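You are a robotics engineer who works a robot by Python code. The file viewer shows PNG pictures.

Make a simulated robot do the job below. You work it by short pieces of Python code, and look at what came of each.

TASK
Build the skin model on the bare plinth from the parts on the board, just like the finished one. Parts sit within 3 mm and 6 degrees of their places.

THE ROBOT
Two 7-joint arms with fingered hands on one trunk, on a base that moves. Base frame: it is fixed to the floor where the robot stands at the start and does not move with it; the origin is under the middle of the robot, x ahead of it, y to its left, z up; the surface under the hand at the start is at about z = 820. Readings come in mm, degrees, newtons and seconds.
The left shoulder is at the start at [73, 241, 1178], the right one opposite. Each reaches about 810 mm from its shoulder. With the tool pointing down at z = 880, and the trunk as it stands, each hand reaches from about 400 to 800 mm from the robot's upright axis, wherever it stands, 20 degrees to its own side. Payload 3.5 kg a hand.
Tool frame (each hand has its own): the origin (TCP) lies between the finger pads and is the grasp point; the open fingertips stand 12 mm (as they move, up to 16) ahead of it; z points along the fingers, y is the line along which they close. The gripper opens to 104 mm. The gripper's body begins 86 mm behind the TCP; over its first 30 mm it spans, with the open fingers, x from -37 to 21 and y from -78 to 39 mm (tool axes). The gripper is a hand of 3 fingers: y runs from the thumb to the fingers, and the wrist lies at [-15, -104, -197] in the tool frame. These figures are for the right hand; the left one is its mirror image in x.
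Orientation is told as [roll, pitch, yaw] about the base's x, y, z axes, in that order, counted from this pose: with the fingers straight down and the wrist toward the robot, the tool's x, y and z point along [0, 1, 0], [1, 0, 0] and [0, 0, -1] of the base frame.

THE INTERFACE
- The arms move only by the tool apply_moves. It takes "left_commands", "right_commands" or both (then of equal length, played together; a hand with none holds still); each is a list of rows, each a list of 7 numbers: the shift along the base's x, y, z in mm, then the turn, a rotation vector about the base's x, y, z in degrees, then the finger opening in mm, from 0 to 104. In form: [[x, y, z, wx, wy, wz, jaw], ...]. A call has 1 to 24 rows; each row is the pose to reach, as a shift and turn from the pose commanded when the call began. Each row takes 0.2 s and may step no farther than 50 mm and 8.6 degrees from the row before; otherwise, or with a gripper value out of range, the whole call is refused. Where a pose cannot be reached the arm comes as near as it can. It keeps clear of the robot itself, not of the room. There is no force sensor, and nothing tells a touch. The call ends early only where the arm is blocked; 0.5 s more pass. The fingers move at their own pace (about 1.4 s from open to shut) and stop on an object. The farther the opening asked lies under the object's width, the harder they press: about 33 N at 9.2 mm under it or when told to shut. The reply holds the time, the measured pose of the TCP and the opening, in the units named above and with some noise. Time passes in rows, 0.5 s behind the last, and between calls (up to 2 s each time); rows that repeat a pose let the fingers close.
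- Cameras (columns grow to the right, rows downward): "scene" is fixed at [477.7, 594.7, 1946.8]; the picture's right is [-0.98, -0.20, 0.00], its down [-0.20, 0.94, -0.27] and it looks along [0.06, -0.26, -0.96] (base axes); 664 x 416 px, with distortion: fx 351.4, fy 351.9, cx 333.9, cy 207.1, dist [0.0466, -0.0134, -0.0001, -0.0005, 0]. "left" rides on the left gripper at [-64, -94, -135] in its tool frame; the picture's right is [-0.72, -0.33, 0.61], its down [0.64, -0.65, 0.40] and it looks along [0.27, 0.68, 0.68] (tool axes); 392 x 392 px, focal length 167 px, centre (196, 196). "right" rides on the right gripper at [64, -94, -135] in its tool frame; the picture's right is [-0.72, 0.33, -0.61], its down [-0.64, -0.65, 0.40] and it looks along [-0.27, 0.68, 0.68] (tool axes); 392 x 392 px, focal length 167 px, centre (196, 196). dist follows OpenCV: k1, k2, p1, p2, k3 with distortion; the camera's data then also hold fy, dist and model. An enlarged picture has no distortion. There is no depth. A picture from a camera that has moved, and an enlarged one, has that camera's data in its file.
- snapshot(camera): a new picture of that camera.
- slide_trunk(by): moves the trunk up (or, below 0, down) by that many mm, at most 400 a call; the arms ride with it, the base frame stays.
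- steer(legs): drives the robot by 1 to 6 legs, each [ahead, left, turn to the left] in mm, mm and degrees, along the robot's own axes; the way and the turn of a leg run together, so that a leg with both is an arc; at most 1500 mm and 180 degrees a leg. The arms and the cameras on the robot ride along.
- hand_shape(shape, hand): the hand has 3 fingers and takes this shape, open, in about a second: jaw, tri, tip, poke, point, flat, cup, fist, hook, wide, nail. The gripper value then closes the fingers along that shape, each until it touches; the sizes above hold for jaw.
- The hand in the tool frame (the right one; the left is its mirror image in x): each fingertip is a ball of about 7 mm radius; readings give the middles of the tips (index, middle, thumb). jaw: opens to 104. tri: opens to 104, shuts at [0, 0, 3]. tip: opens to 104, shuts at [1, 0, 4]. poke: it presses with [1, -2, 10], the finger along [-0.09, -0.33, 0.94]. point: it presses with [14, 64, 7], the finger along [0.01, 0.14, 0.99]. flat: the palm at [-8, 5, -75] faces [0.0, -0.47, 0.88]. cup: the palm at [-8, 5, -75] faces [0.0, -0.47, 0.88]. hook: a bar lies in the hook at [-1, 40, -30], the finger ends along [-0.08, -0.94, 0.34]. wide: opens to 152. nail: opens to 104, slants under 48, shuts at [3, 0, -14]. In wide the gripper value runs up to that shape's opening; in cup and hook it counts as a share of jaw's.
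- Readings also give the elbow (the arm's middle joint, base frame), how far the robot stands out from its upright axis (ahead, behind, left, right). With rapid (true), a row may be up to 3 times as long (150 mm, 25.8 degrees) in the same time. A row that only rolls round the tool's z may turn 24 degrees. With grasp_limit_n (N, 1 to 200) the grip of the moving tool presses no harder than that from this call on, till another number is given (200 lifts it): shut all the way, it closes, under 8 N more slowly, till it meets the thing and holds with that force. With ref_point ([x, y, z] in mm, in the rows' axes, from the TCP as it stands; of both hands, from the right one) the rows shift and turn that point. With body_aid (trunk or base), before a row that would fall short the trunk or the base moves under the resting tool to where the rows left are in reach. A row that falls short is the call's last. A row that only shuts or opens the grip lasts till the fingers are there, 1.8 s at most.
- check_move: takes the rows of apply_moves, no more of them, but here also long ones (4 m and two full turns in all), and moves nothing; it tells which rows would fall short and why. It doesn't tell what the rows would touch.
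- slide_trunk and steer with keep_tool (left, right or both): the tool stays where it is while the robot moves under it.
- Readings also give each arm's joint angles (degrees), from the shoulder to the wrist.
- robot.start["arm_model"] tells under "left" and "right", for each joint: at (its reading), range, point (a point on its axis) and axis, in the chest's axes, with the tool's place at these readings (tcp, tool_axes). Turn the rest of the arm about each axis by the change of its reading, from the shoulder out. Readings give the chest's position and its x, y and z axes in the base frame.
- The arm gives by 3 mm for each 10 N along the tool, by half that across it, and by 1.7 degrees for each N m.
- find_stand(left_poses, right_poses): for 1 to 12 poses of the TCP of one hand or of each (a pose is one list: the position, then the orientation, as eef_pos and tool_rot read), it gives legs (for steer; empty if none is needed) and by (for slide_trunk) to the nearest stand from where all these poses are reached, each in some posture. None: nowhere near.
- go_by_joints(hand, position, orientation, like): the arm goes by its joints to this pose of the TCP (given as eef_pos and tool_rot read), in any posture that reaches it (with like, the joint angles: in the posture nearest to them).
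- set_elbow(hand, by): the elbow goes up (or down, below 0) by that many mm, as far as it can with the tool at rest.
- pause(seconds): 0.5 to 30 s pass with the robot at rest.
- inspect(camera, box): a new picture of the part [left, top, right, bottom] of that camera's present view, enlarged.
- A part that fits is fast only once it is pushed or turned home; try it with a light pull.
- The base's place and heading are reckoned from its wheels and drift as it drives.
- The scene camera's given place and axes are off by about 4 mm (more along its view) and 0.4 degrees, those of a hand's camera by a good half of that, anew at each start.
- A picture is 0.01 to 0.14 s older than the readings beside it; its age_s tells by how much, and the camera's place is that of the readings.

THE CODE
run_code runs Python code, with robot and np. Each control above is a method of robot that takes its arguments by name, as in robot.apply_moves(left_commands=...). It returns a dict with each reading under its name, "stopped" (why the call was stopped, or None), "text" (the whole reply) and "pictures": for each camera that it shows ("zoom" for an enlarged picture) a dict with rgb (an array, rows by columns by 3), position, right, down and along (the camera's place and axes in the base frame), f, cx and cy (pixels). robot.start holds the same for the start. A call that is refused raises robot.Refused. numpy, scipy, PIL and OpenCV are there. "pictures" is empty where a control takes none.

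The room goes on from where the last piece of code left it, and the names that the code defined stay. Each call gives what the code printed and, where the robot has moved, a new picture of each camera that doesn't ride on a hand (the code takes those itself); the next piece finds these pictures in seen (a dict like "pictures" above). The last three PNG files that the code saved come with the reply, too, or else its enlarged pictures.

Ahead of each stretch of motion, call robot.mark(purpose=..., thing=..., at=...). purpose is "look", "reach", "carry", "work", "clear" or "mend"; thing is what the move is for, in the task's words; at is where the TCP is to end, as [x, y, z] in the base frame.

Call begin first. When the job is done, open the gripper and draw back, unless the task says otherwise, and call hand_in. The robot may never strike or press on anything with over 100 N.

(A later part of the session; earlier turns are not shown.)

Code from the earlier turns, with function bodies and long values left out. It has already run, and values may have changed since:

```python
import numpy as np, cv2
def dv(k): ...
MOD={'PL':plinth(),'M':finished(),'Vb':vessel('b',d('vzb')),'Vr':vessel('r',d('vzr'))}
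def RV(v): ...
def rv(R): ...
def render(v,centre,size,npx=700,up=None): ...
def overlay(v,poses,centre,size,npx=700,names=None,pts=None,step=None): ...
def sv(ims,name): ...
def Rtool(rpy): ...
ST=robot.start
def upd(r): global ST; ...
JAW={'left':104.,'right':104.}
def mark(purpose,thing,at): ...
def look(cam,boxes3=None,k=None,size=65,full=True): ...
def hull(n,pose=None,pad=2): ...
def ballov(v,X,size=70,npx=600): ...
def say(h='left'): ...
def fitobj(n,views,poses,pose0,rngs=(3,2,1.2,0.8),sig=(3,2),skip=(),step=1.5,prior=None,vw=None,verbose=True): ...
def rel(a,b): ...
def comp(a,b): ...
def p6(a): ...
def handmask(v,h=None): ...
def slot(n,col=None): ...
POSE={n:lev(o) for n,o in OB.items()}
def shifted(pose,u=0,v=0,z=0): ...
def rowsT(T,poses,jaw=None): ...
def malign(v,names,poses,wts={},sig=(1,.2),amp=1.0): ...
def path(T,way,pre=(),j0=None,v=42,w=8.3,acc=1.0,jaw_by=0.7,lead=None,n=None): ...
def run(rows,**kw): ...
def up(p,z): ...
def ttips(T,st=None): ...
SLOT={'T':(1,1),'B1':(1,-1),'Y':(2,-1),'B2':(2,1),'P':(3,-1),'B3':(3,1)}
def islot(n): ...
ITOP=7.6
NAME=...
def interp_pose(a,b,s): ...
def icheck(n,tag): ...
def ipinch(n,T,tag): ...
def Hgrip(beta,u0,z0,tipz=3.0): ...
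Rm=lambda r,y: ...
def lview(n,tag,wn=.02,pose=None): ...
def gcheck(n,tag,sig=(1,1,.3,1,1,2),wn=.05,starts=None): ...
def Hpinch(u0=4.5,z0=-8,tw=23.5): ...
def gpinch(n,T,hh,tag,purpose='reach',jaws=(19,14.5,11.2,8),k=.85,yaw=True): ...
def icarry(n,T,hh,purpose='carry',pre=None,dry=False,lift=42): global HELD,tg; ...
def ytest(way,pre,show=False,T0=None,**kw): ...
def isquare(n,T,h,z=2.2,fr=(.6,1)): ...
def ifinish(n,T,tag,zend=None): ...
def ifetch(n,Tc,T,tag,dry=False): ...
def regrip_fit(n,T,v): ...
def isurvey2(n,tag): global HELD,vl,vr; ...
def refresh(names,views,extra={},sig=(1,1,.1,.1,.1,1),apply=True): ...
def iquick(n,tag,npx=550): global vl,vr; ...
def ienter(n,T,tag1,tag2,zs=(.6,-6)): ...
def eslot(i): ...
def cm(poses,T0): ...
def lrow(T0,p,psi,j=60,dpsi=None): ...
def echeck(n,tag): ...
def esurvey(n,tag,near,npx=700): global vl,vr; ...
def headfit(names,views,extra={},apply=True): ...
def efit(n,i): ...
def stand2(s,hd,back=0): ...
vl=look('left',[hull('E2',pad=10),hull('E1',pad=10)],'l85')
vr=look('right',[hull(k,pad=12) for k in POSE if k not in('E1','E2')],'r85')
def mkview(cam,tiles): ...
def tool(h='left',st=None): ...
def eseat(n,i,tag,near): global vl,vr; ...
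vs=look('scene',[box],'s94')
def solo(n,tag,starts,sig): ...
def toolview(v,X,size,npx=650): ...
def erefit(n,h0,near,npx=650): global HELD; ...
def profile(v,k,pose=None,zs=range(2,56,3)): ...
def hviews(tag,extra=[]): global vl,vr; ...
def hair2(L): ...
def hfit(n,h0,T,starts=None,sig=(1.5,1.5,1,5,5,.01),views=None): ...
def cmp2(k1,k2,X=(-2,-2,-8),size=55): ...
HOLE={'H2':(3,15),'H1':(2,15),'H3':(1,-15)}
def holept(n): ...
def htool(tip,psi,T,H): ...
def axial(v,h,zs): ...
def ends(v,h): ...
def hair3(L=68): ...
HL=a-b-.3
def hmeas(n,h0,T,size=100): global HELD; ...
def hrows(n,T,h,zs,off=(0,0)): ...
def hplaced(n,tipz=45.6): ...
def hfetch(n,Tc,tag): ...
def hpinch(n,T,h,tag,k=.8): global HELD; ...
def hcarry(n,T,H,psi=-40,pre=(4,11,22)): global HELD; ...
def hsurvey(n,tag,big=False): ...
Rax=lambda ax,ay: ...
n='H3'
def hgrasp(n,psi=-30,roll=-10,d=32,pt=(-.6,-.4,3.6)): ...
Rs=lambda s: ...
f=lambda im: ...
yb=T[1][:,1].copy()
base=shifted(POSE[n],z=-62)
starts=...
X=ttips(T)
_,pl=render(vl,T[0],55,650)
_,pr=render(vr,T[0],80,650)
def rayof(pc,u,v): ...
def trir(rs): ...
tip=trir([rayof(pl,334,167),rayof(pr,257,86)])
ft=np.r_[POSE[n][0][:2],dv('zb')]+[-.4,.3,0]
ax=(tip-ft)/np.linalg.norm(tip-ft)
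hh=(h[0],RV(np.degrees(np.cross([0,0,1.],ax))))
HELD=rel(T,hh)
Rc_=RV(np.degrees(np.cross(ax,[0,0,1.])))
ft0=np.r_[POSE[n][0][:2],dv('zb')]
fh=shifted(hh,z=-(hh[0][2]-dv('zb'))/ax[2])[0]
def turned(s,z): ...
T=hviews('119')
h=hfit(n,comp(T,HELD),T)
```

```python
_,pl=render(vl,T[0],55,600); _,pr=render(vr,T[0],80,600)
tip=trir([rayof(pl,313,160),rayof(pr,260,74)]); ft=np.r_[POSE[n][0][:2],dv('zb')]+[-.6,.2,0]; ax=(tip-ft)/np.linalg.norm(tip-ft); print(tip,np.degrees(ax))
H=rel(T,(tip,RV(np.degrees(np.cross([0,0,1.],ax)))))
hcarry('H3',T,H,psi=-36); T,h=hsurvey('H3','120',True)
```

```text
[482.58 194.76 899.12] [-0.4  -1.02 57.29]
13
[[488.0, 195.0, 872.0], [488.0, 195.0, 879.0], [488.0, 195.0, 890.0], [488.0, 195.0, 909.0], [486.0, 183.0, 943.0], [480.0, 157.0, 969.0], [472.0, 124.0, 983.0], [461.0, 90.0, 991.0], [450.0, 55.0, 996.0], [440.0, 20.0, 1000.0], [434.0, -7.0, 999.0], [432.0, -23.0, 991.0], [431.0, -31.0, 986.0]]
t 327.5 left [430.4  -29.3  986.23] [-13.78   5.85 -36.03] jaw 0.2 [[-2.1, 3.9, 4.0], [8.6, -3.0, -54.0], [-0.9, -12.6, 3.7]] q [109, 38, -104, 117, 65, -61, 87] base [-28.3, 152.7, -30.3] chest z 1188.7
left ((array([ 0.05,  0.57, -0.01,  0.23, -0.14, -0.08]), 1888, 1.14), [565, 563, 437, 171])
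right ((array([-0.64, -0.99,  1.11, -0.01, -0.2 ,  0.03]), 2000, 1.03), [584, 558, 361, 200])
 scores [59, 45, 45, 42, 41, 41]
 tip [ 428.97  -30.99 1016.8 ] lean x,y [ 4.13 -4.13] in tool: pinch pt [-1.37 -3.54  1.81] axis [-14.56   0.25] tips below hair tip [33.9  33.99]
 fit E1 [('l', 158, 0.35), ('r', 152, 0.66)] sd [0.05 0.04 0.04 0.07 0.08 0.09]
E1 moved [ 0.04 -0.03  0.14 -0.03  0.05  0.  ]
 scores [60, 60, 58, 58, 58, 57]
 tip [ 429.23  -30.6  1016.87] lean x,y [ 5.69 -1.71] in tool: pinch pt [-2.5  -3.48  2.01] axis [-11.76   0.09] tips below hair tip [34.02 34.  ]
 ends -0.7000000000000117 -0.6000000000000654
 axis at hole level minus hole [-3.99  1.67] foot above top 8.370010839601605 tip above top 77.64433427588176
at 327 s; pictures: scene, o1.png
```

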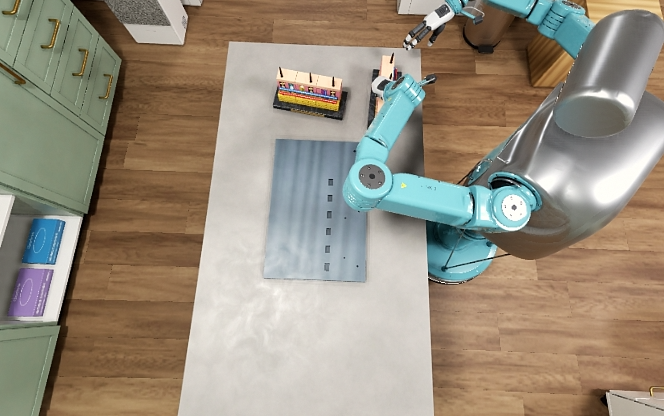

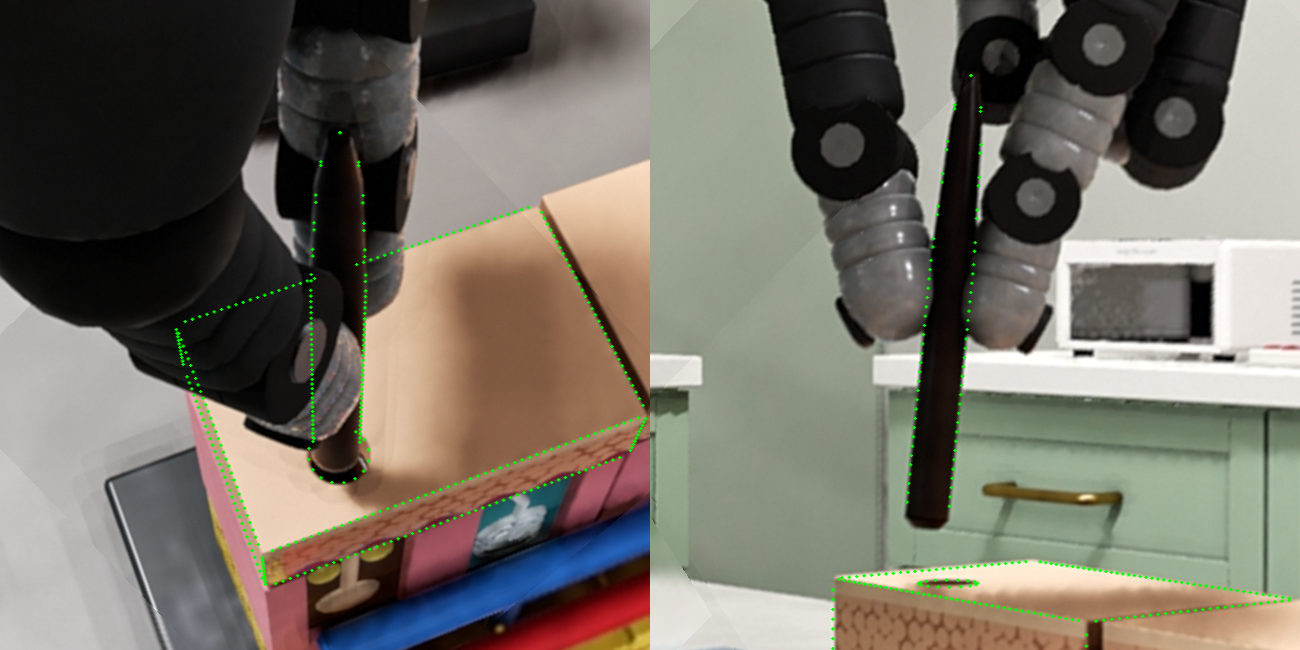

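```python
def gam(im,g=.55): return (255*(im/255.)**g).astype(np.uint8)
c=shifted(h,z=-38)[0]; im,pl=render(vl,c,48,1000); ov=overlay(vl,{**POSE,n:h},c,48,1000,[n],pts=[h[0],shifted(h,z=-HL)[0],shifted(h,z=-HL+1.2)[0]])
sv([gam(im),gam(ov)],'o1')
```

```text
at 327 s; pictures: o1.png
```

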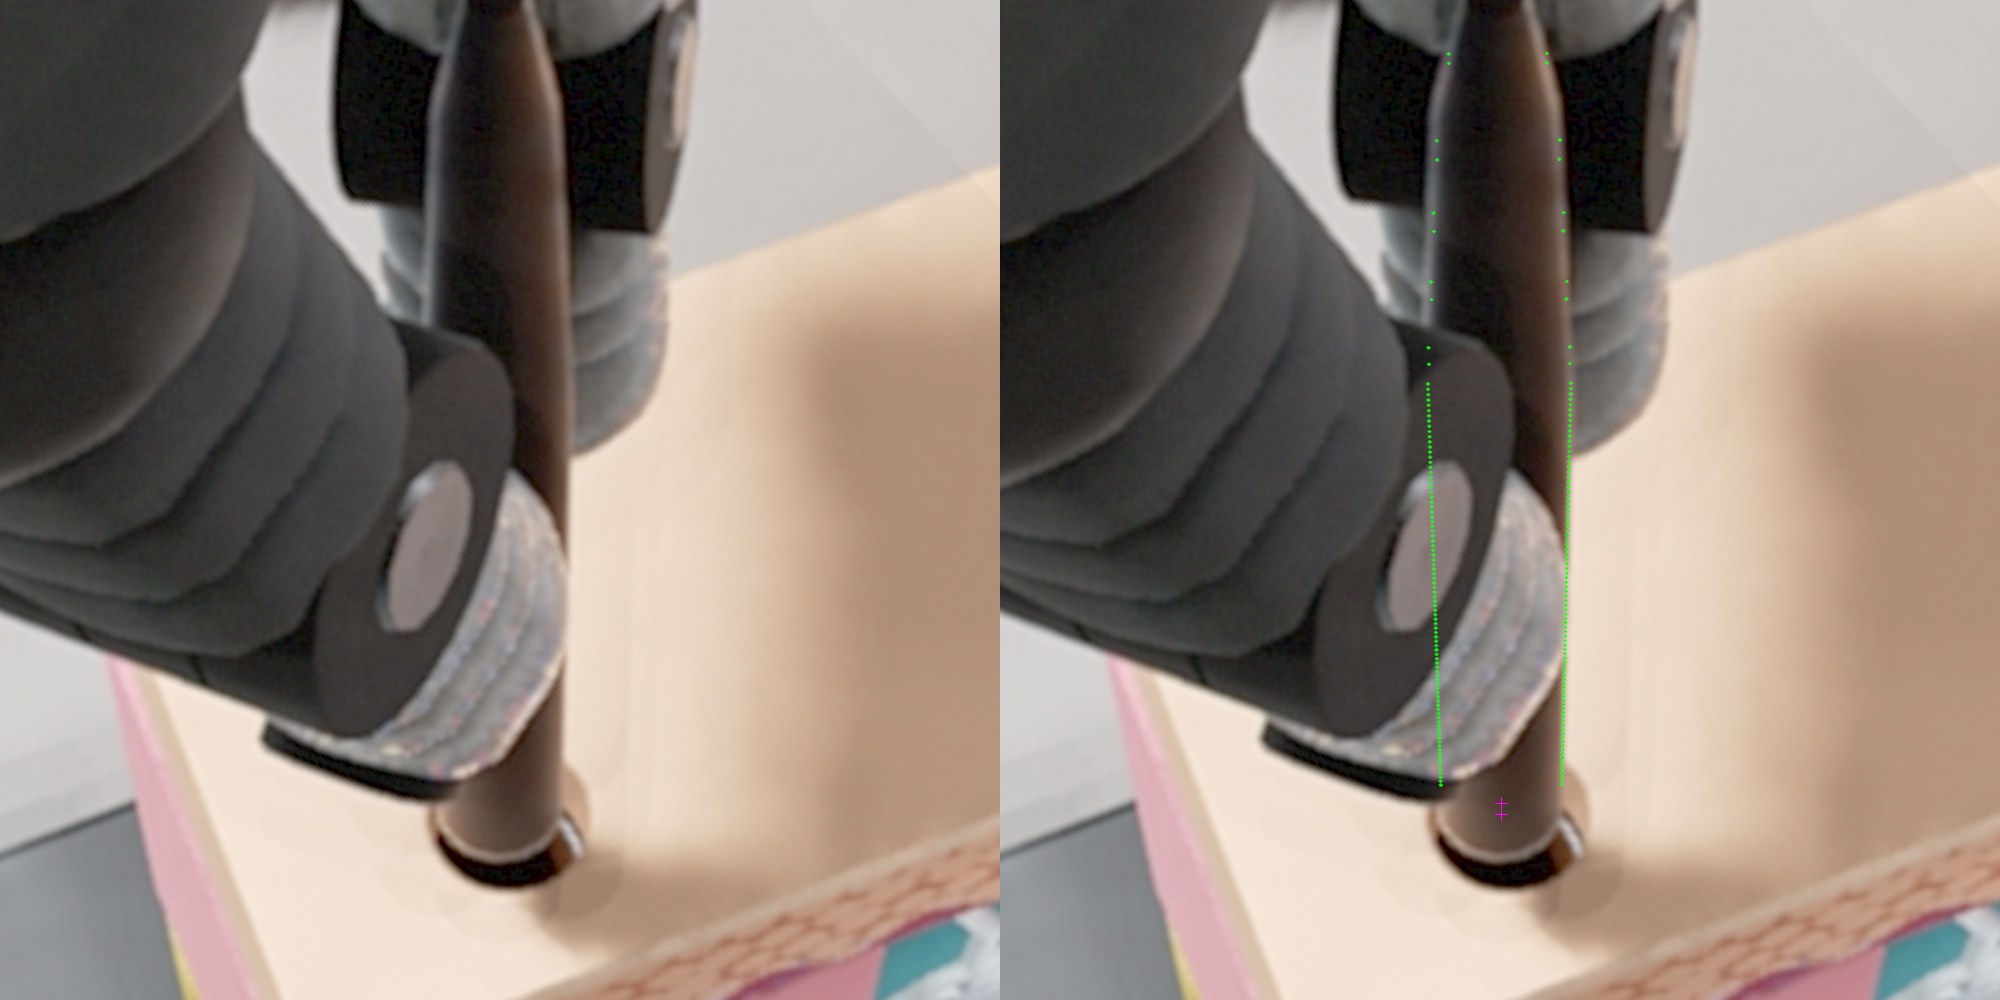

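```python
rows,Tc=hrows(n,T,h,[HL+6.5,HL+3,HL+1,HL-4],(0,0)); mark('work',NAME[n],up(holept(n),17)); run(rows); say()
MOD[n]=hair2(63); T,h=hsurvey(n,'121')
```

```text
t 328.5 left [429.63 -30.43 975.03] [-12.11   0.2  -35.94] jaw 0.2 [[-2.1, 3.9, 4.0], [8.6, -3.0, -54.0], [-0.2, -13.3, 3.0]] q [108, 38, -105, 121, 54, -63, 94] base [-28.3, 152.7, -30.3] chest z 1188.7
left ((array([-0.38,  0.61,  0.27,  0.23, -0.2 ,  0.01]), 1881, 1.01), [591, 552, 274, 184])
right ((array([-0.76, -0.97,  1.38,  0.03, -0.19,  0.06]), 1992, 1.07), [577, 563, 352, 191])
 scores [59, 59, 58, 58, 56, 56]
 tip [ 425.5   -30.06 1005.02] lean x,y [0.04 0.13] in tool: pinch pt [-2.25 -3.58  2.66] axis [-11.84   0.07] tips below hair tip [33.33 32.76]
 ends 0.2999999999999847 3.0999999999997243
 axis at hole level minus hole [ 0.05 -0.29] foot above top -2.902456141150992 tip above top 66.74735852586446
at 329 s; pictures: scene, o1.png
```

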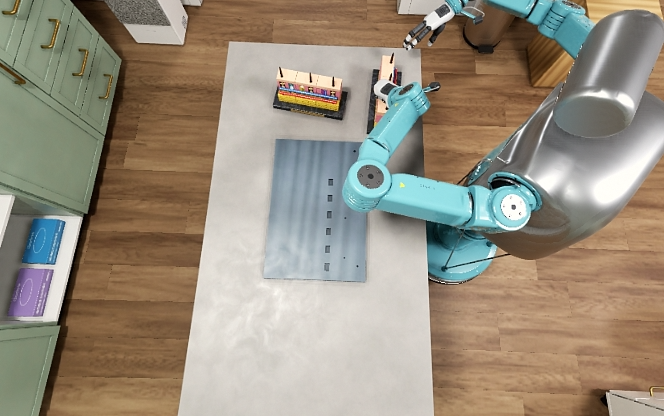

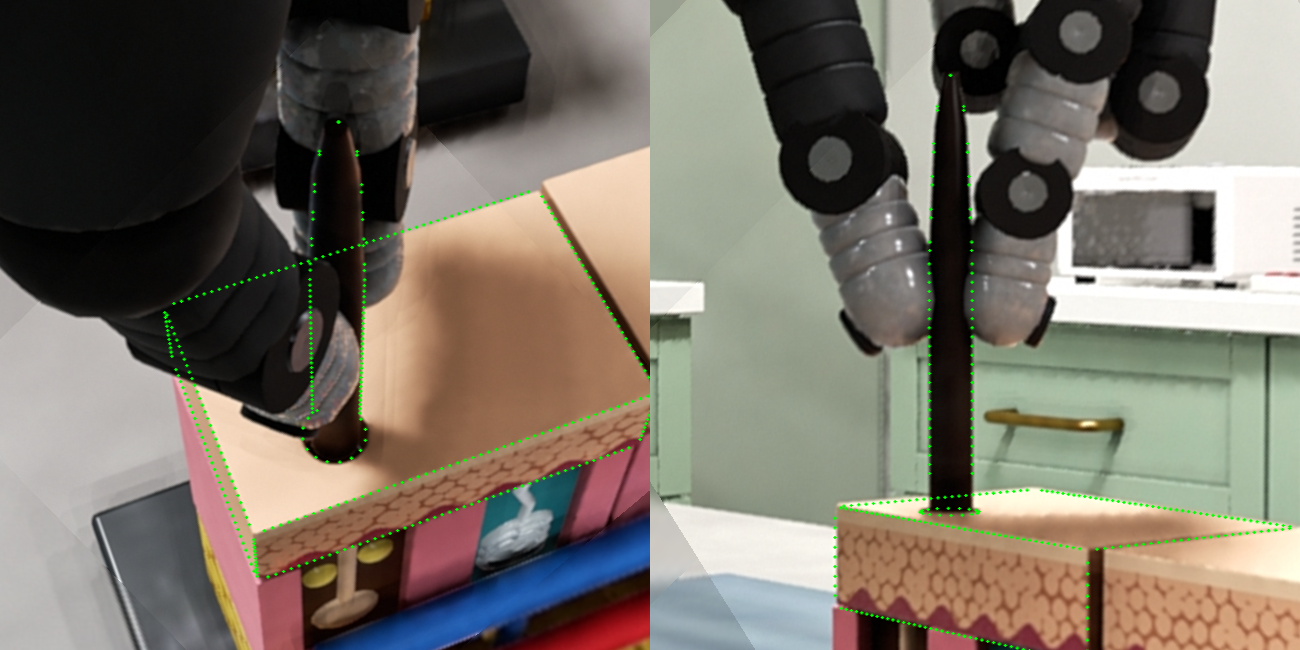

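```python
rows,Tc=hrows(n,T,h,[62,54,48,44.8],(-.3,.1)); run(rows); say()
MOD[n]=hair2(44); T,h=hsurvey(n,'122')
```

```text
t 329.8 left [429.95 -29.48 954.69] [-12.1    0.11 -35.96] jaw 0.2 [[-2.1, 3.9, 4.0], [8.6, -3.0, -54.0], [-0.2, -13.3, 3.0]] q [105, 38, -106, 121, 50, -62, 95] base [-28.3, 152.7, -30.3] chest z 1188.8
left ((array([ 0.31,  0.96,  0.05,  0.14, -0.13, -0.03]), 1919, 1.12), [570, 568, 493, 323])
right ((array([-0.74, -0.95,  1.43,  0.01, -0.2 ,  0.07]), 1963, 1.06), [564, 536, 338, 180])
 scores [40, 37, 36, 36, 35, 34]
 tip [425.56 -29.14 984.21] lean x,y [0.16 0.45] in tool: pinch pt [-2.05 -3.82  2.41] axis [-11.55  -0.06] tips below hair tip [33.56 32.94]
 ends 0.2499999999999849 3.899999999999679
 axis at hole level minus hole [0.03 0.42] foot above top -23.764596597883042 tip above top 45.883029610018866
at 330 s; pictures: scene, o1.png
```

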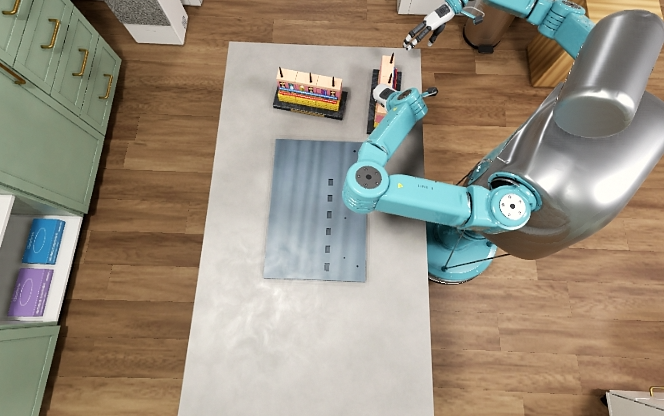

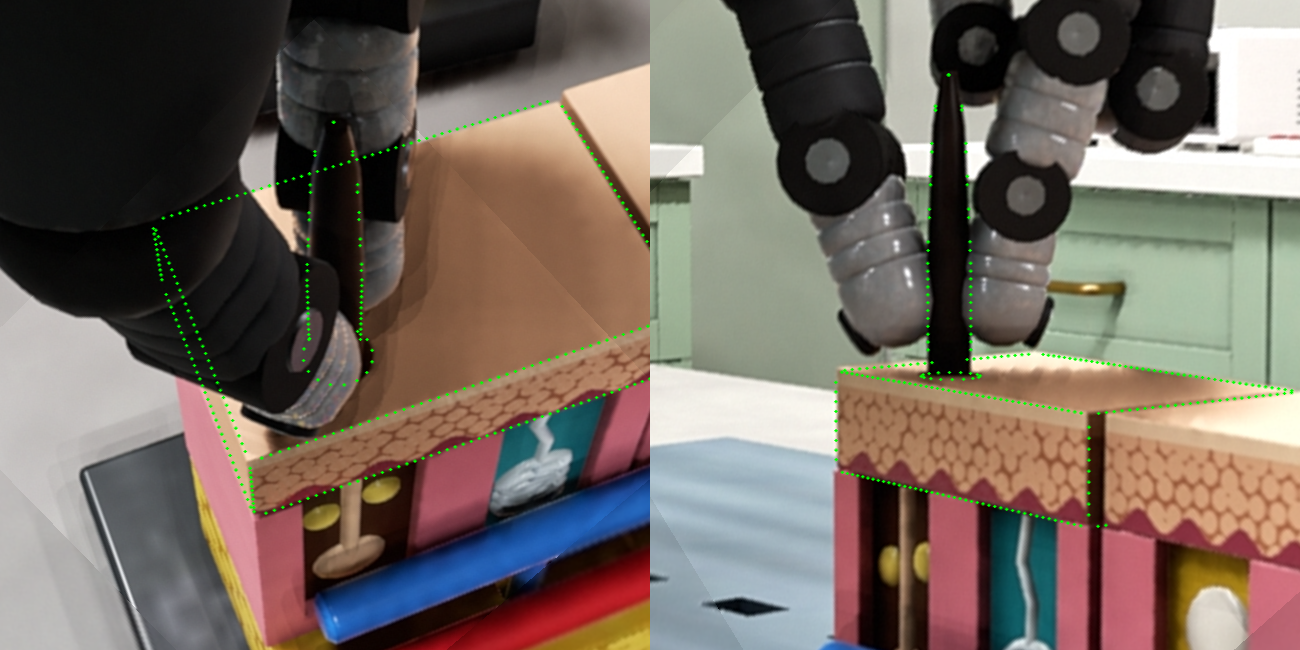

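```python
hplaced('H3'); p=Tc[0]; endp=np.array([478,150,1030.])
way=[(up(p,58),Tc[1],26),(endp,Rtool([0,0,-45]),104)]
rows=path(Tc,way,pre=[[0,0,.8,0,0,0,0],[0,0,.8,0,0,0,22],[0,0,16,0,0,0,22],[0,0,42,0,0,0,22]],v=40,lead=.5,acc=1.7); N=len(rows)
s=np.clip((np.arange(N)-1)/(N-2),0,1); s=s*s*(3-2*s); rr=[[float(a) for a in np.r_[np.array([-55,-45,45])*k,0,0,0,104]] for k in s]
print(np.round(np.array(rows)[:,[0,1,2,6]]+np.r_[p,0]).tolist()); t=robot.check_move(left_commands=rows,right_commands=rr)['text']; print(t)
if 'fall short' not in t:
    mark('clear','skin model',endp); r=upd(robot.apply_moves(left_commands=rows,right_commands=rr)); JAW['left']=104; print(r['stopped']); say(); say('right')
```

```text
[[430.0, -29.0, 954.0, 0.0], [430.0, -29.0, 954.0, 22.0], [430.0, -29.0, 969.0, 22.0], [430.0, -29.0, 995.0, 22.0], [431.0, -26.0, 1016.0, 37.0], [439.0, 6.0, 1024.0, 59.0], [448.0, 38.0, 1027.0, 72.0], [457.0, 70.0, 1029.0, 83.0], [465.0, 102.0, 1030.0, 92.0], [472.0, 126.0, 1030.0, 98.0], [476.0, 142.0, 1030.0, 102.0], [478.0, 150.0, 1030.0, 104.0]]
every row is in reach
left fingertips at the last pose, as now bent (base frame): [[479.0, 147.0, 1026.0], [481.0, 158.0, 1084.0], [469.0, 160.0, 1027.0]]
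right fingertips at the last pose, as now bent (base frame): [[335.0, -321.0, 972.0], [347.0, -333.0, 972.0], [259.0, -396.0, 923.0]]
None
t 333.6 left [ 477.25  150.32 1031.11] [  0.1    0.44 -45.07] jaw 94.9 [[-0.4, 55.1, 3.3], [8.0, -2.5, -47.7], [0.5, -55.7, 2.4]] q [120, 73, -104, 134, 71, -66, 52] base [-28.3, 152.7, -30.3] chest z 1189.4
t 333.6 right [ 299.82 -362.38  950.07] [  0.08 -25.11  41.57] jaw 103.6 [[5.7, 58.1, 3.2], [-10.7, 57.8, 3.4], [0.1, -59.0, 2.0]] q [56, 56, -43, 76, 124, -67, -72] base [-28.3, 152.7, -30.3] chest z 1189.4
at 334 s; pictures: scene
```

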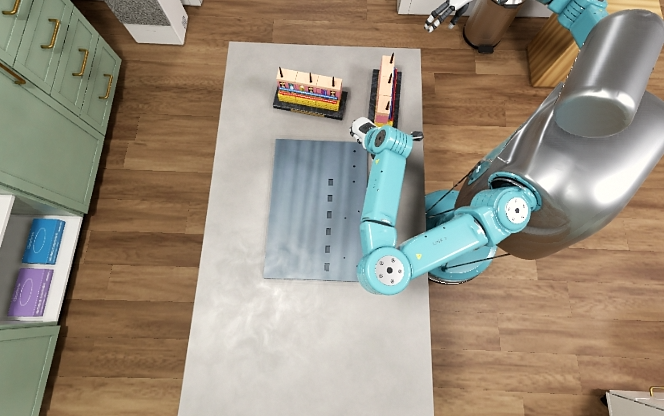

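```python
parts=[k for k in POSE if k not in('M',)]
vl=look('left',[hull(k,pad=5) for k in POSE],'lfin',size=56); handmask(vl); vr=look('right',[hull(k,pad=5) for k in POSE],'rfin',size=56); sf=look('scene',[hull(k,pad=5) for k in POSE],'sfin'); sf['own']=vs['own'].copy()
for w in(vl,vr): print(malign(w,list(POSE),POSE,{'M':.2}))
print(malign(sf,['PL','M','E1','E2','E3','F1','F3'],POSE,{'M':.2},sig=(1,.03)))
def nominal(k):
    if k[0] in'FDEV' : return slot(k)
    if k[0]=='H': i,u=HOLE[k]; return shifted(slot('E%d'%i),u,-9.5,dv('He')+45.5)
    i,s=SLOT[k]; return shifted(slot('D%d'%i),s*15,-9.5,dv('Hd')+ITOP)
FIN={}
for k in parts:
    P={a:b for a,b in POSE.items() if a!=k}
    sig=(1.5,1.5,1.5,3,3,.01) if k[0]=='H' else (1.5,1.5,1.5,6,1,1) if k[0]=='V' else (1.5,1.5,1.5,1.5,1.5,1.5)
    try: f=fitobj(k,[vl,vr,sf],P,POSE[k],sig=sig,rngs=(1.5,1,.7),verbose=False)
    except Exception as e: print(k,e); continue
    FIN[k]=f
    if k=='PL': print('PL vs start',p6(rel(POSE[k],f))); continue
    N_=nominal(k); e=p6(rel(N_,f))
    if k[0]=='H': e[3:]=np.r_[np.degrees(N_[1].T@f[1][:,2])[:2],0]
    print(k,np.round(e,1))
fM=fitobj('M',[vl,vr,sf],{a:b for a,b in POSE.items() if a!='M'},POSE['M'],sig=(2,2),rngs=(1.5,1,.7),verbose=False); print('finished model vs start',p6(rel(POSE['M'],fM)))
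c=shifted(slot('D2'),z=15)[0]; cm_=shifted(POSE['M'],z=55)[0]
sv([render(vr,c,270,900)[0],render(vl,c,270,900)[0]],'o1'); sv([render(vl,cm_,270,900)[0],render(sf,(c+cm_)/2,480,900)[0]],'o2')
```

```text
((array([ 0.78,  0.17,  0.43,  0.01,  0.02, -0.04]), 3218, 1.23), [1211, 1193, 1104, 379])
((array([ 0.03, -1.07,  0.07,  0.  , -0.09,  0.04]), 2180, 1.04), [1221, 1191, 696, 531])
((array([-0.44, -0.13,  0.34, -0.01,  0.01,  0.02]), 2269, 0.86), [701, 700, 562, 376])
PL vs start [-0.26  0.3  -0.49  0.12  0.16 -0.06]
F2 [ 0.1  0.6 -0.3 -0.6 -0.1 -0.2]
F1 [-0.3  0.3 -0.1 -0.  -0.3 -0. ]
F3 [ 0.2  0.4 -0.1 -0.3 -0.   0.6]
Vr [ 0.1  0.3 -0.1  0.4  0.   0.1]
Vb [ 0.2  0.1 -0.3 -1.3  0.1  0.1]
D2 [-0.2  0.5  0.3  0.2  0.3 -0.5]
D3 [-0.1  0.8 -0.1 -0.1 -0.   0.6]
D1 [-0.9  0.   0.1 -0.   0.3 -0.5]
T [ 0.2 -0.7  0.4 -0.7 -0.5 -0. ]
B1 [-0.8  0.2 -0.4 -0.1 -0.3 -1.2]
Y [-0.3  1.   0.2  0.4 -0.  -0.8]
B2 [ 0.3  0.4  0.3  0.2 -0.2 -0.5]
P [ 0.6  0.8  0.3  0.4 -0.   0.1]
B3 [-0.3  0.7  0.6 -0.3  0.2  0.6]
E3 [-0.1  0.1  0.   0.1  0.   0.6]
E2 [ 0.1  0.4 -0.  -0.3  0.1 -0.7]
E1 [-0.6  0.1  0.2 -0.2 -0.  -1.5]
H2 [ 0.1  0.5  1.   0.2 -0.   0. ]
H1 [-0.1  0.4  0.4  0.2 -0.   0. ]
H3 [-0.7  0.7  0.5  0.2 -0.   0. ]
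finished model vs start [ 0.14  0.06  0.04 -0.07 -0.17 -0.12]
at 334 s; pictures: o1.png, o2.png
```

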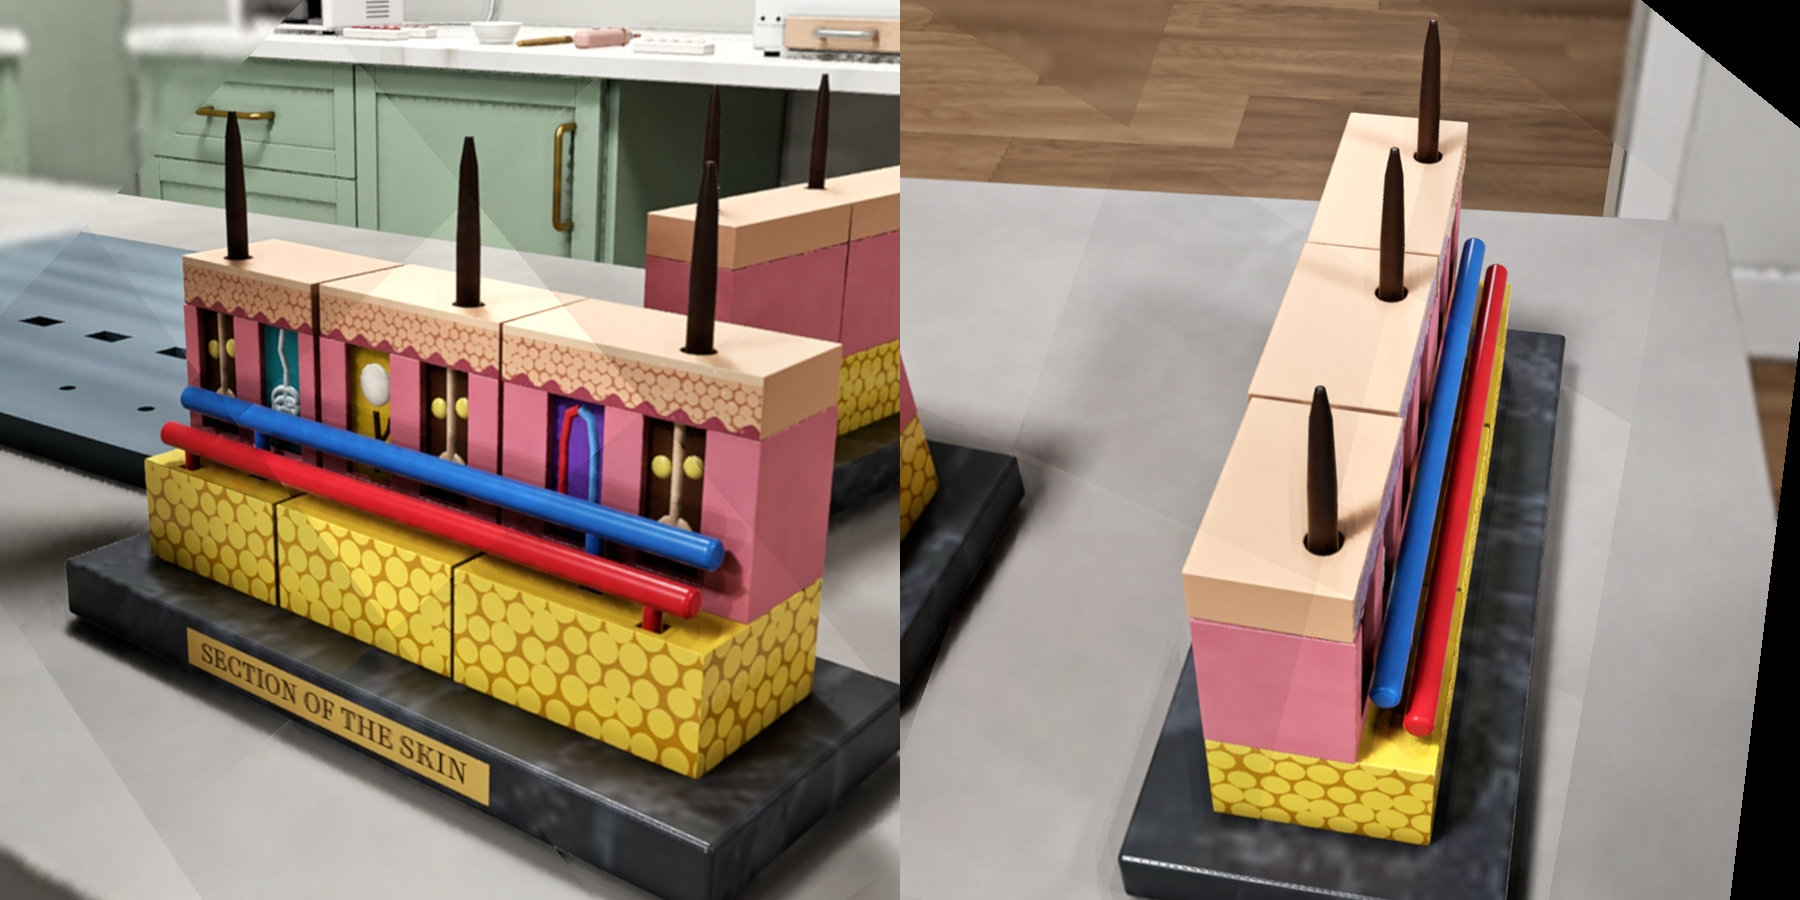

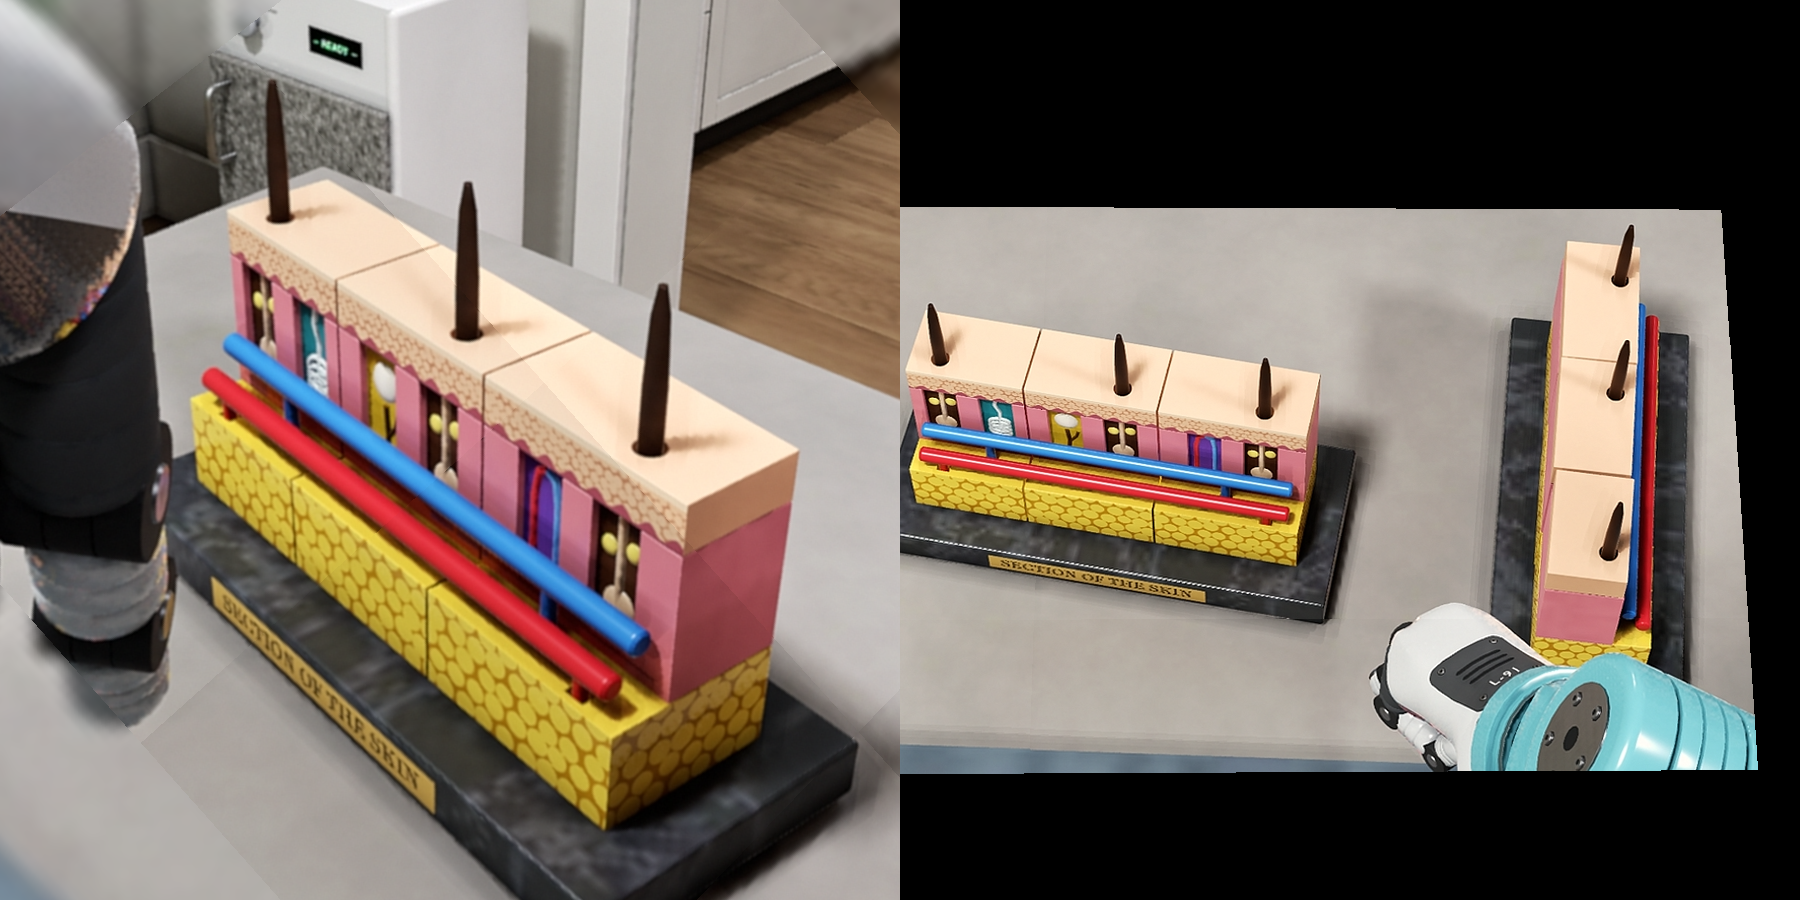

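Request:
hand_in()

```text
Handed in.
```

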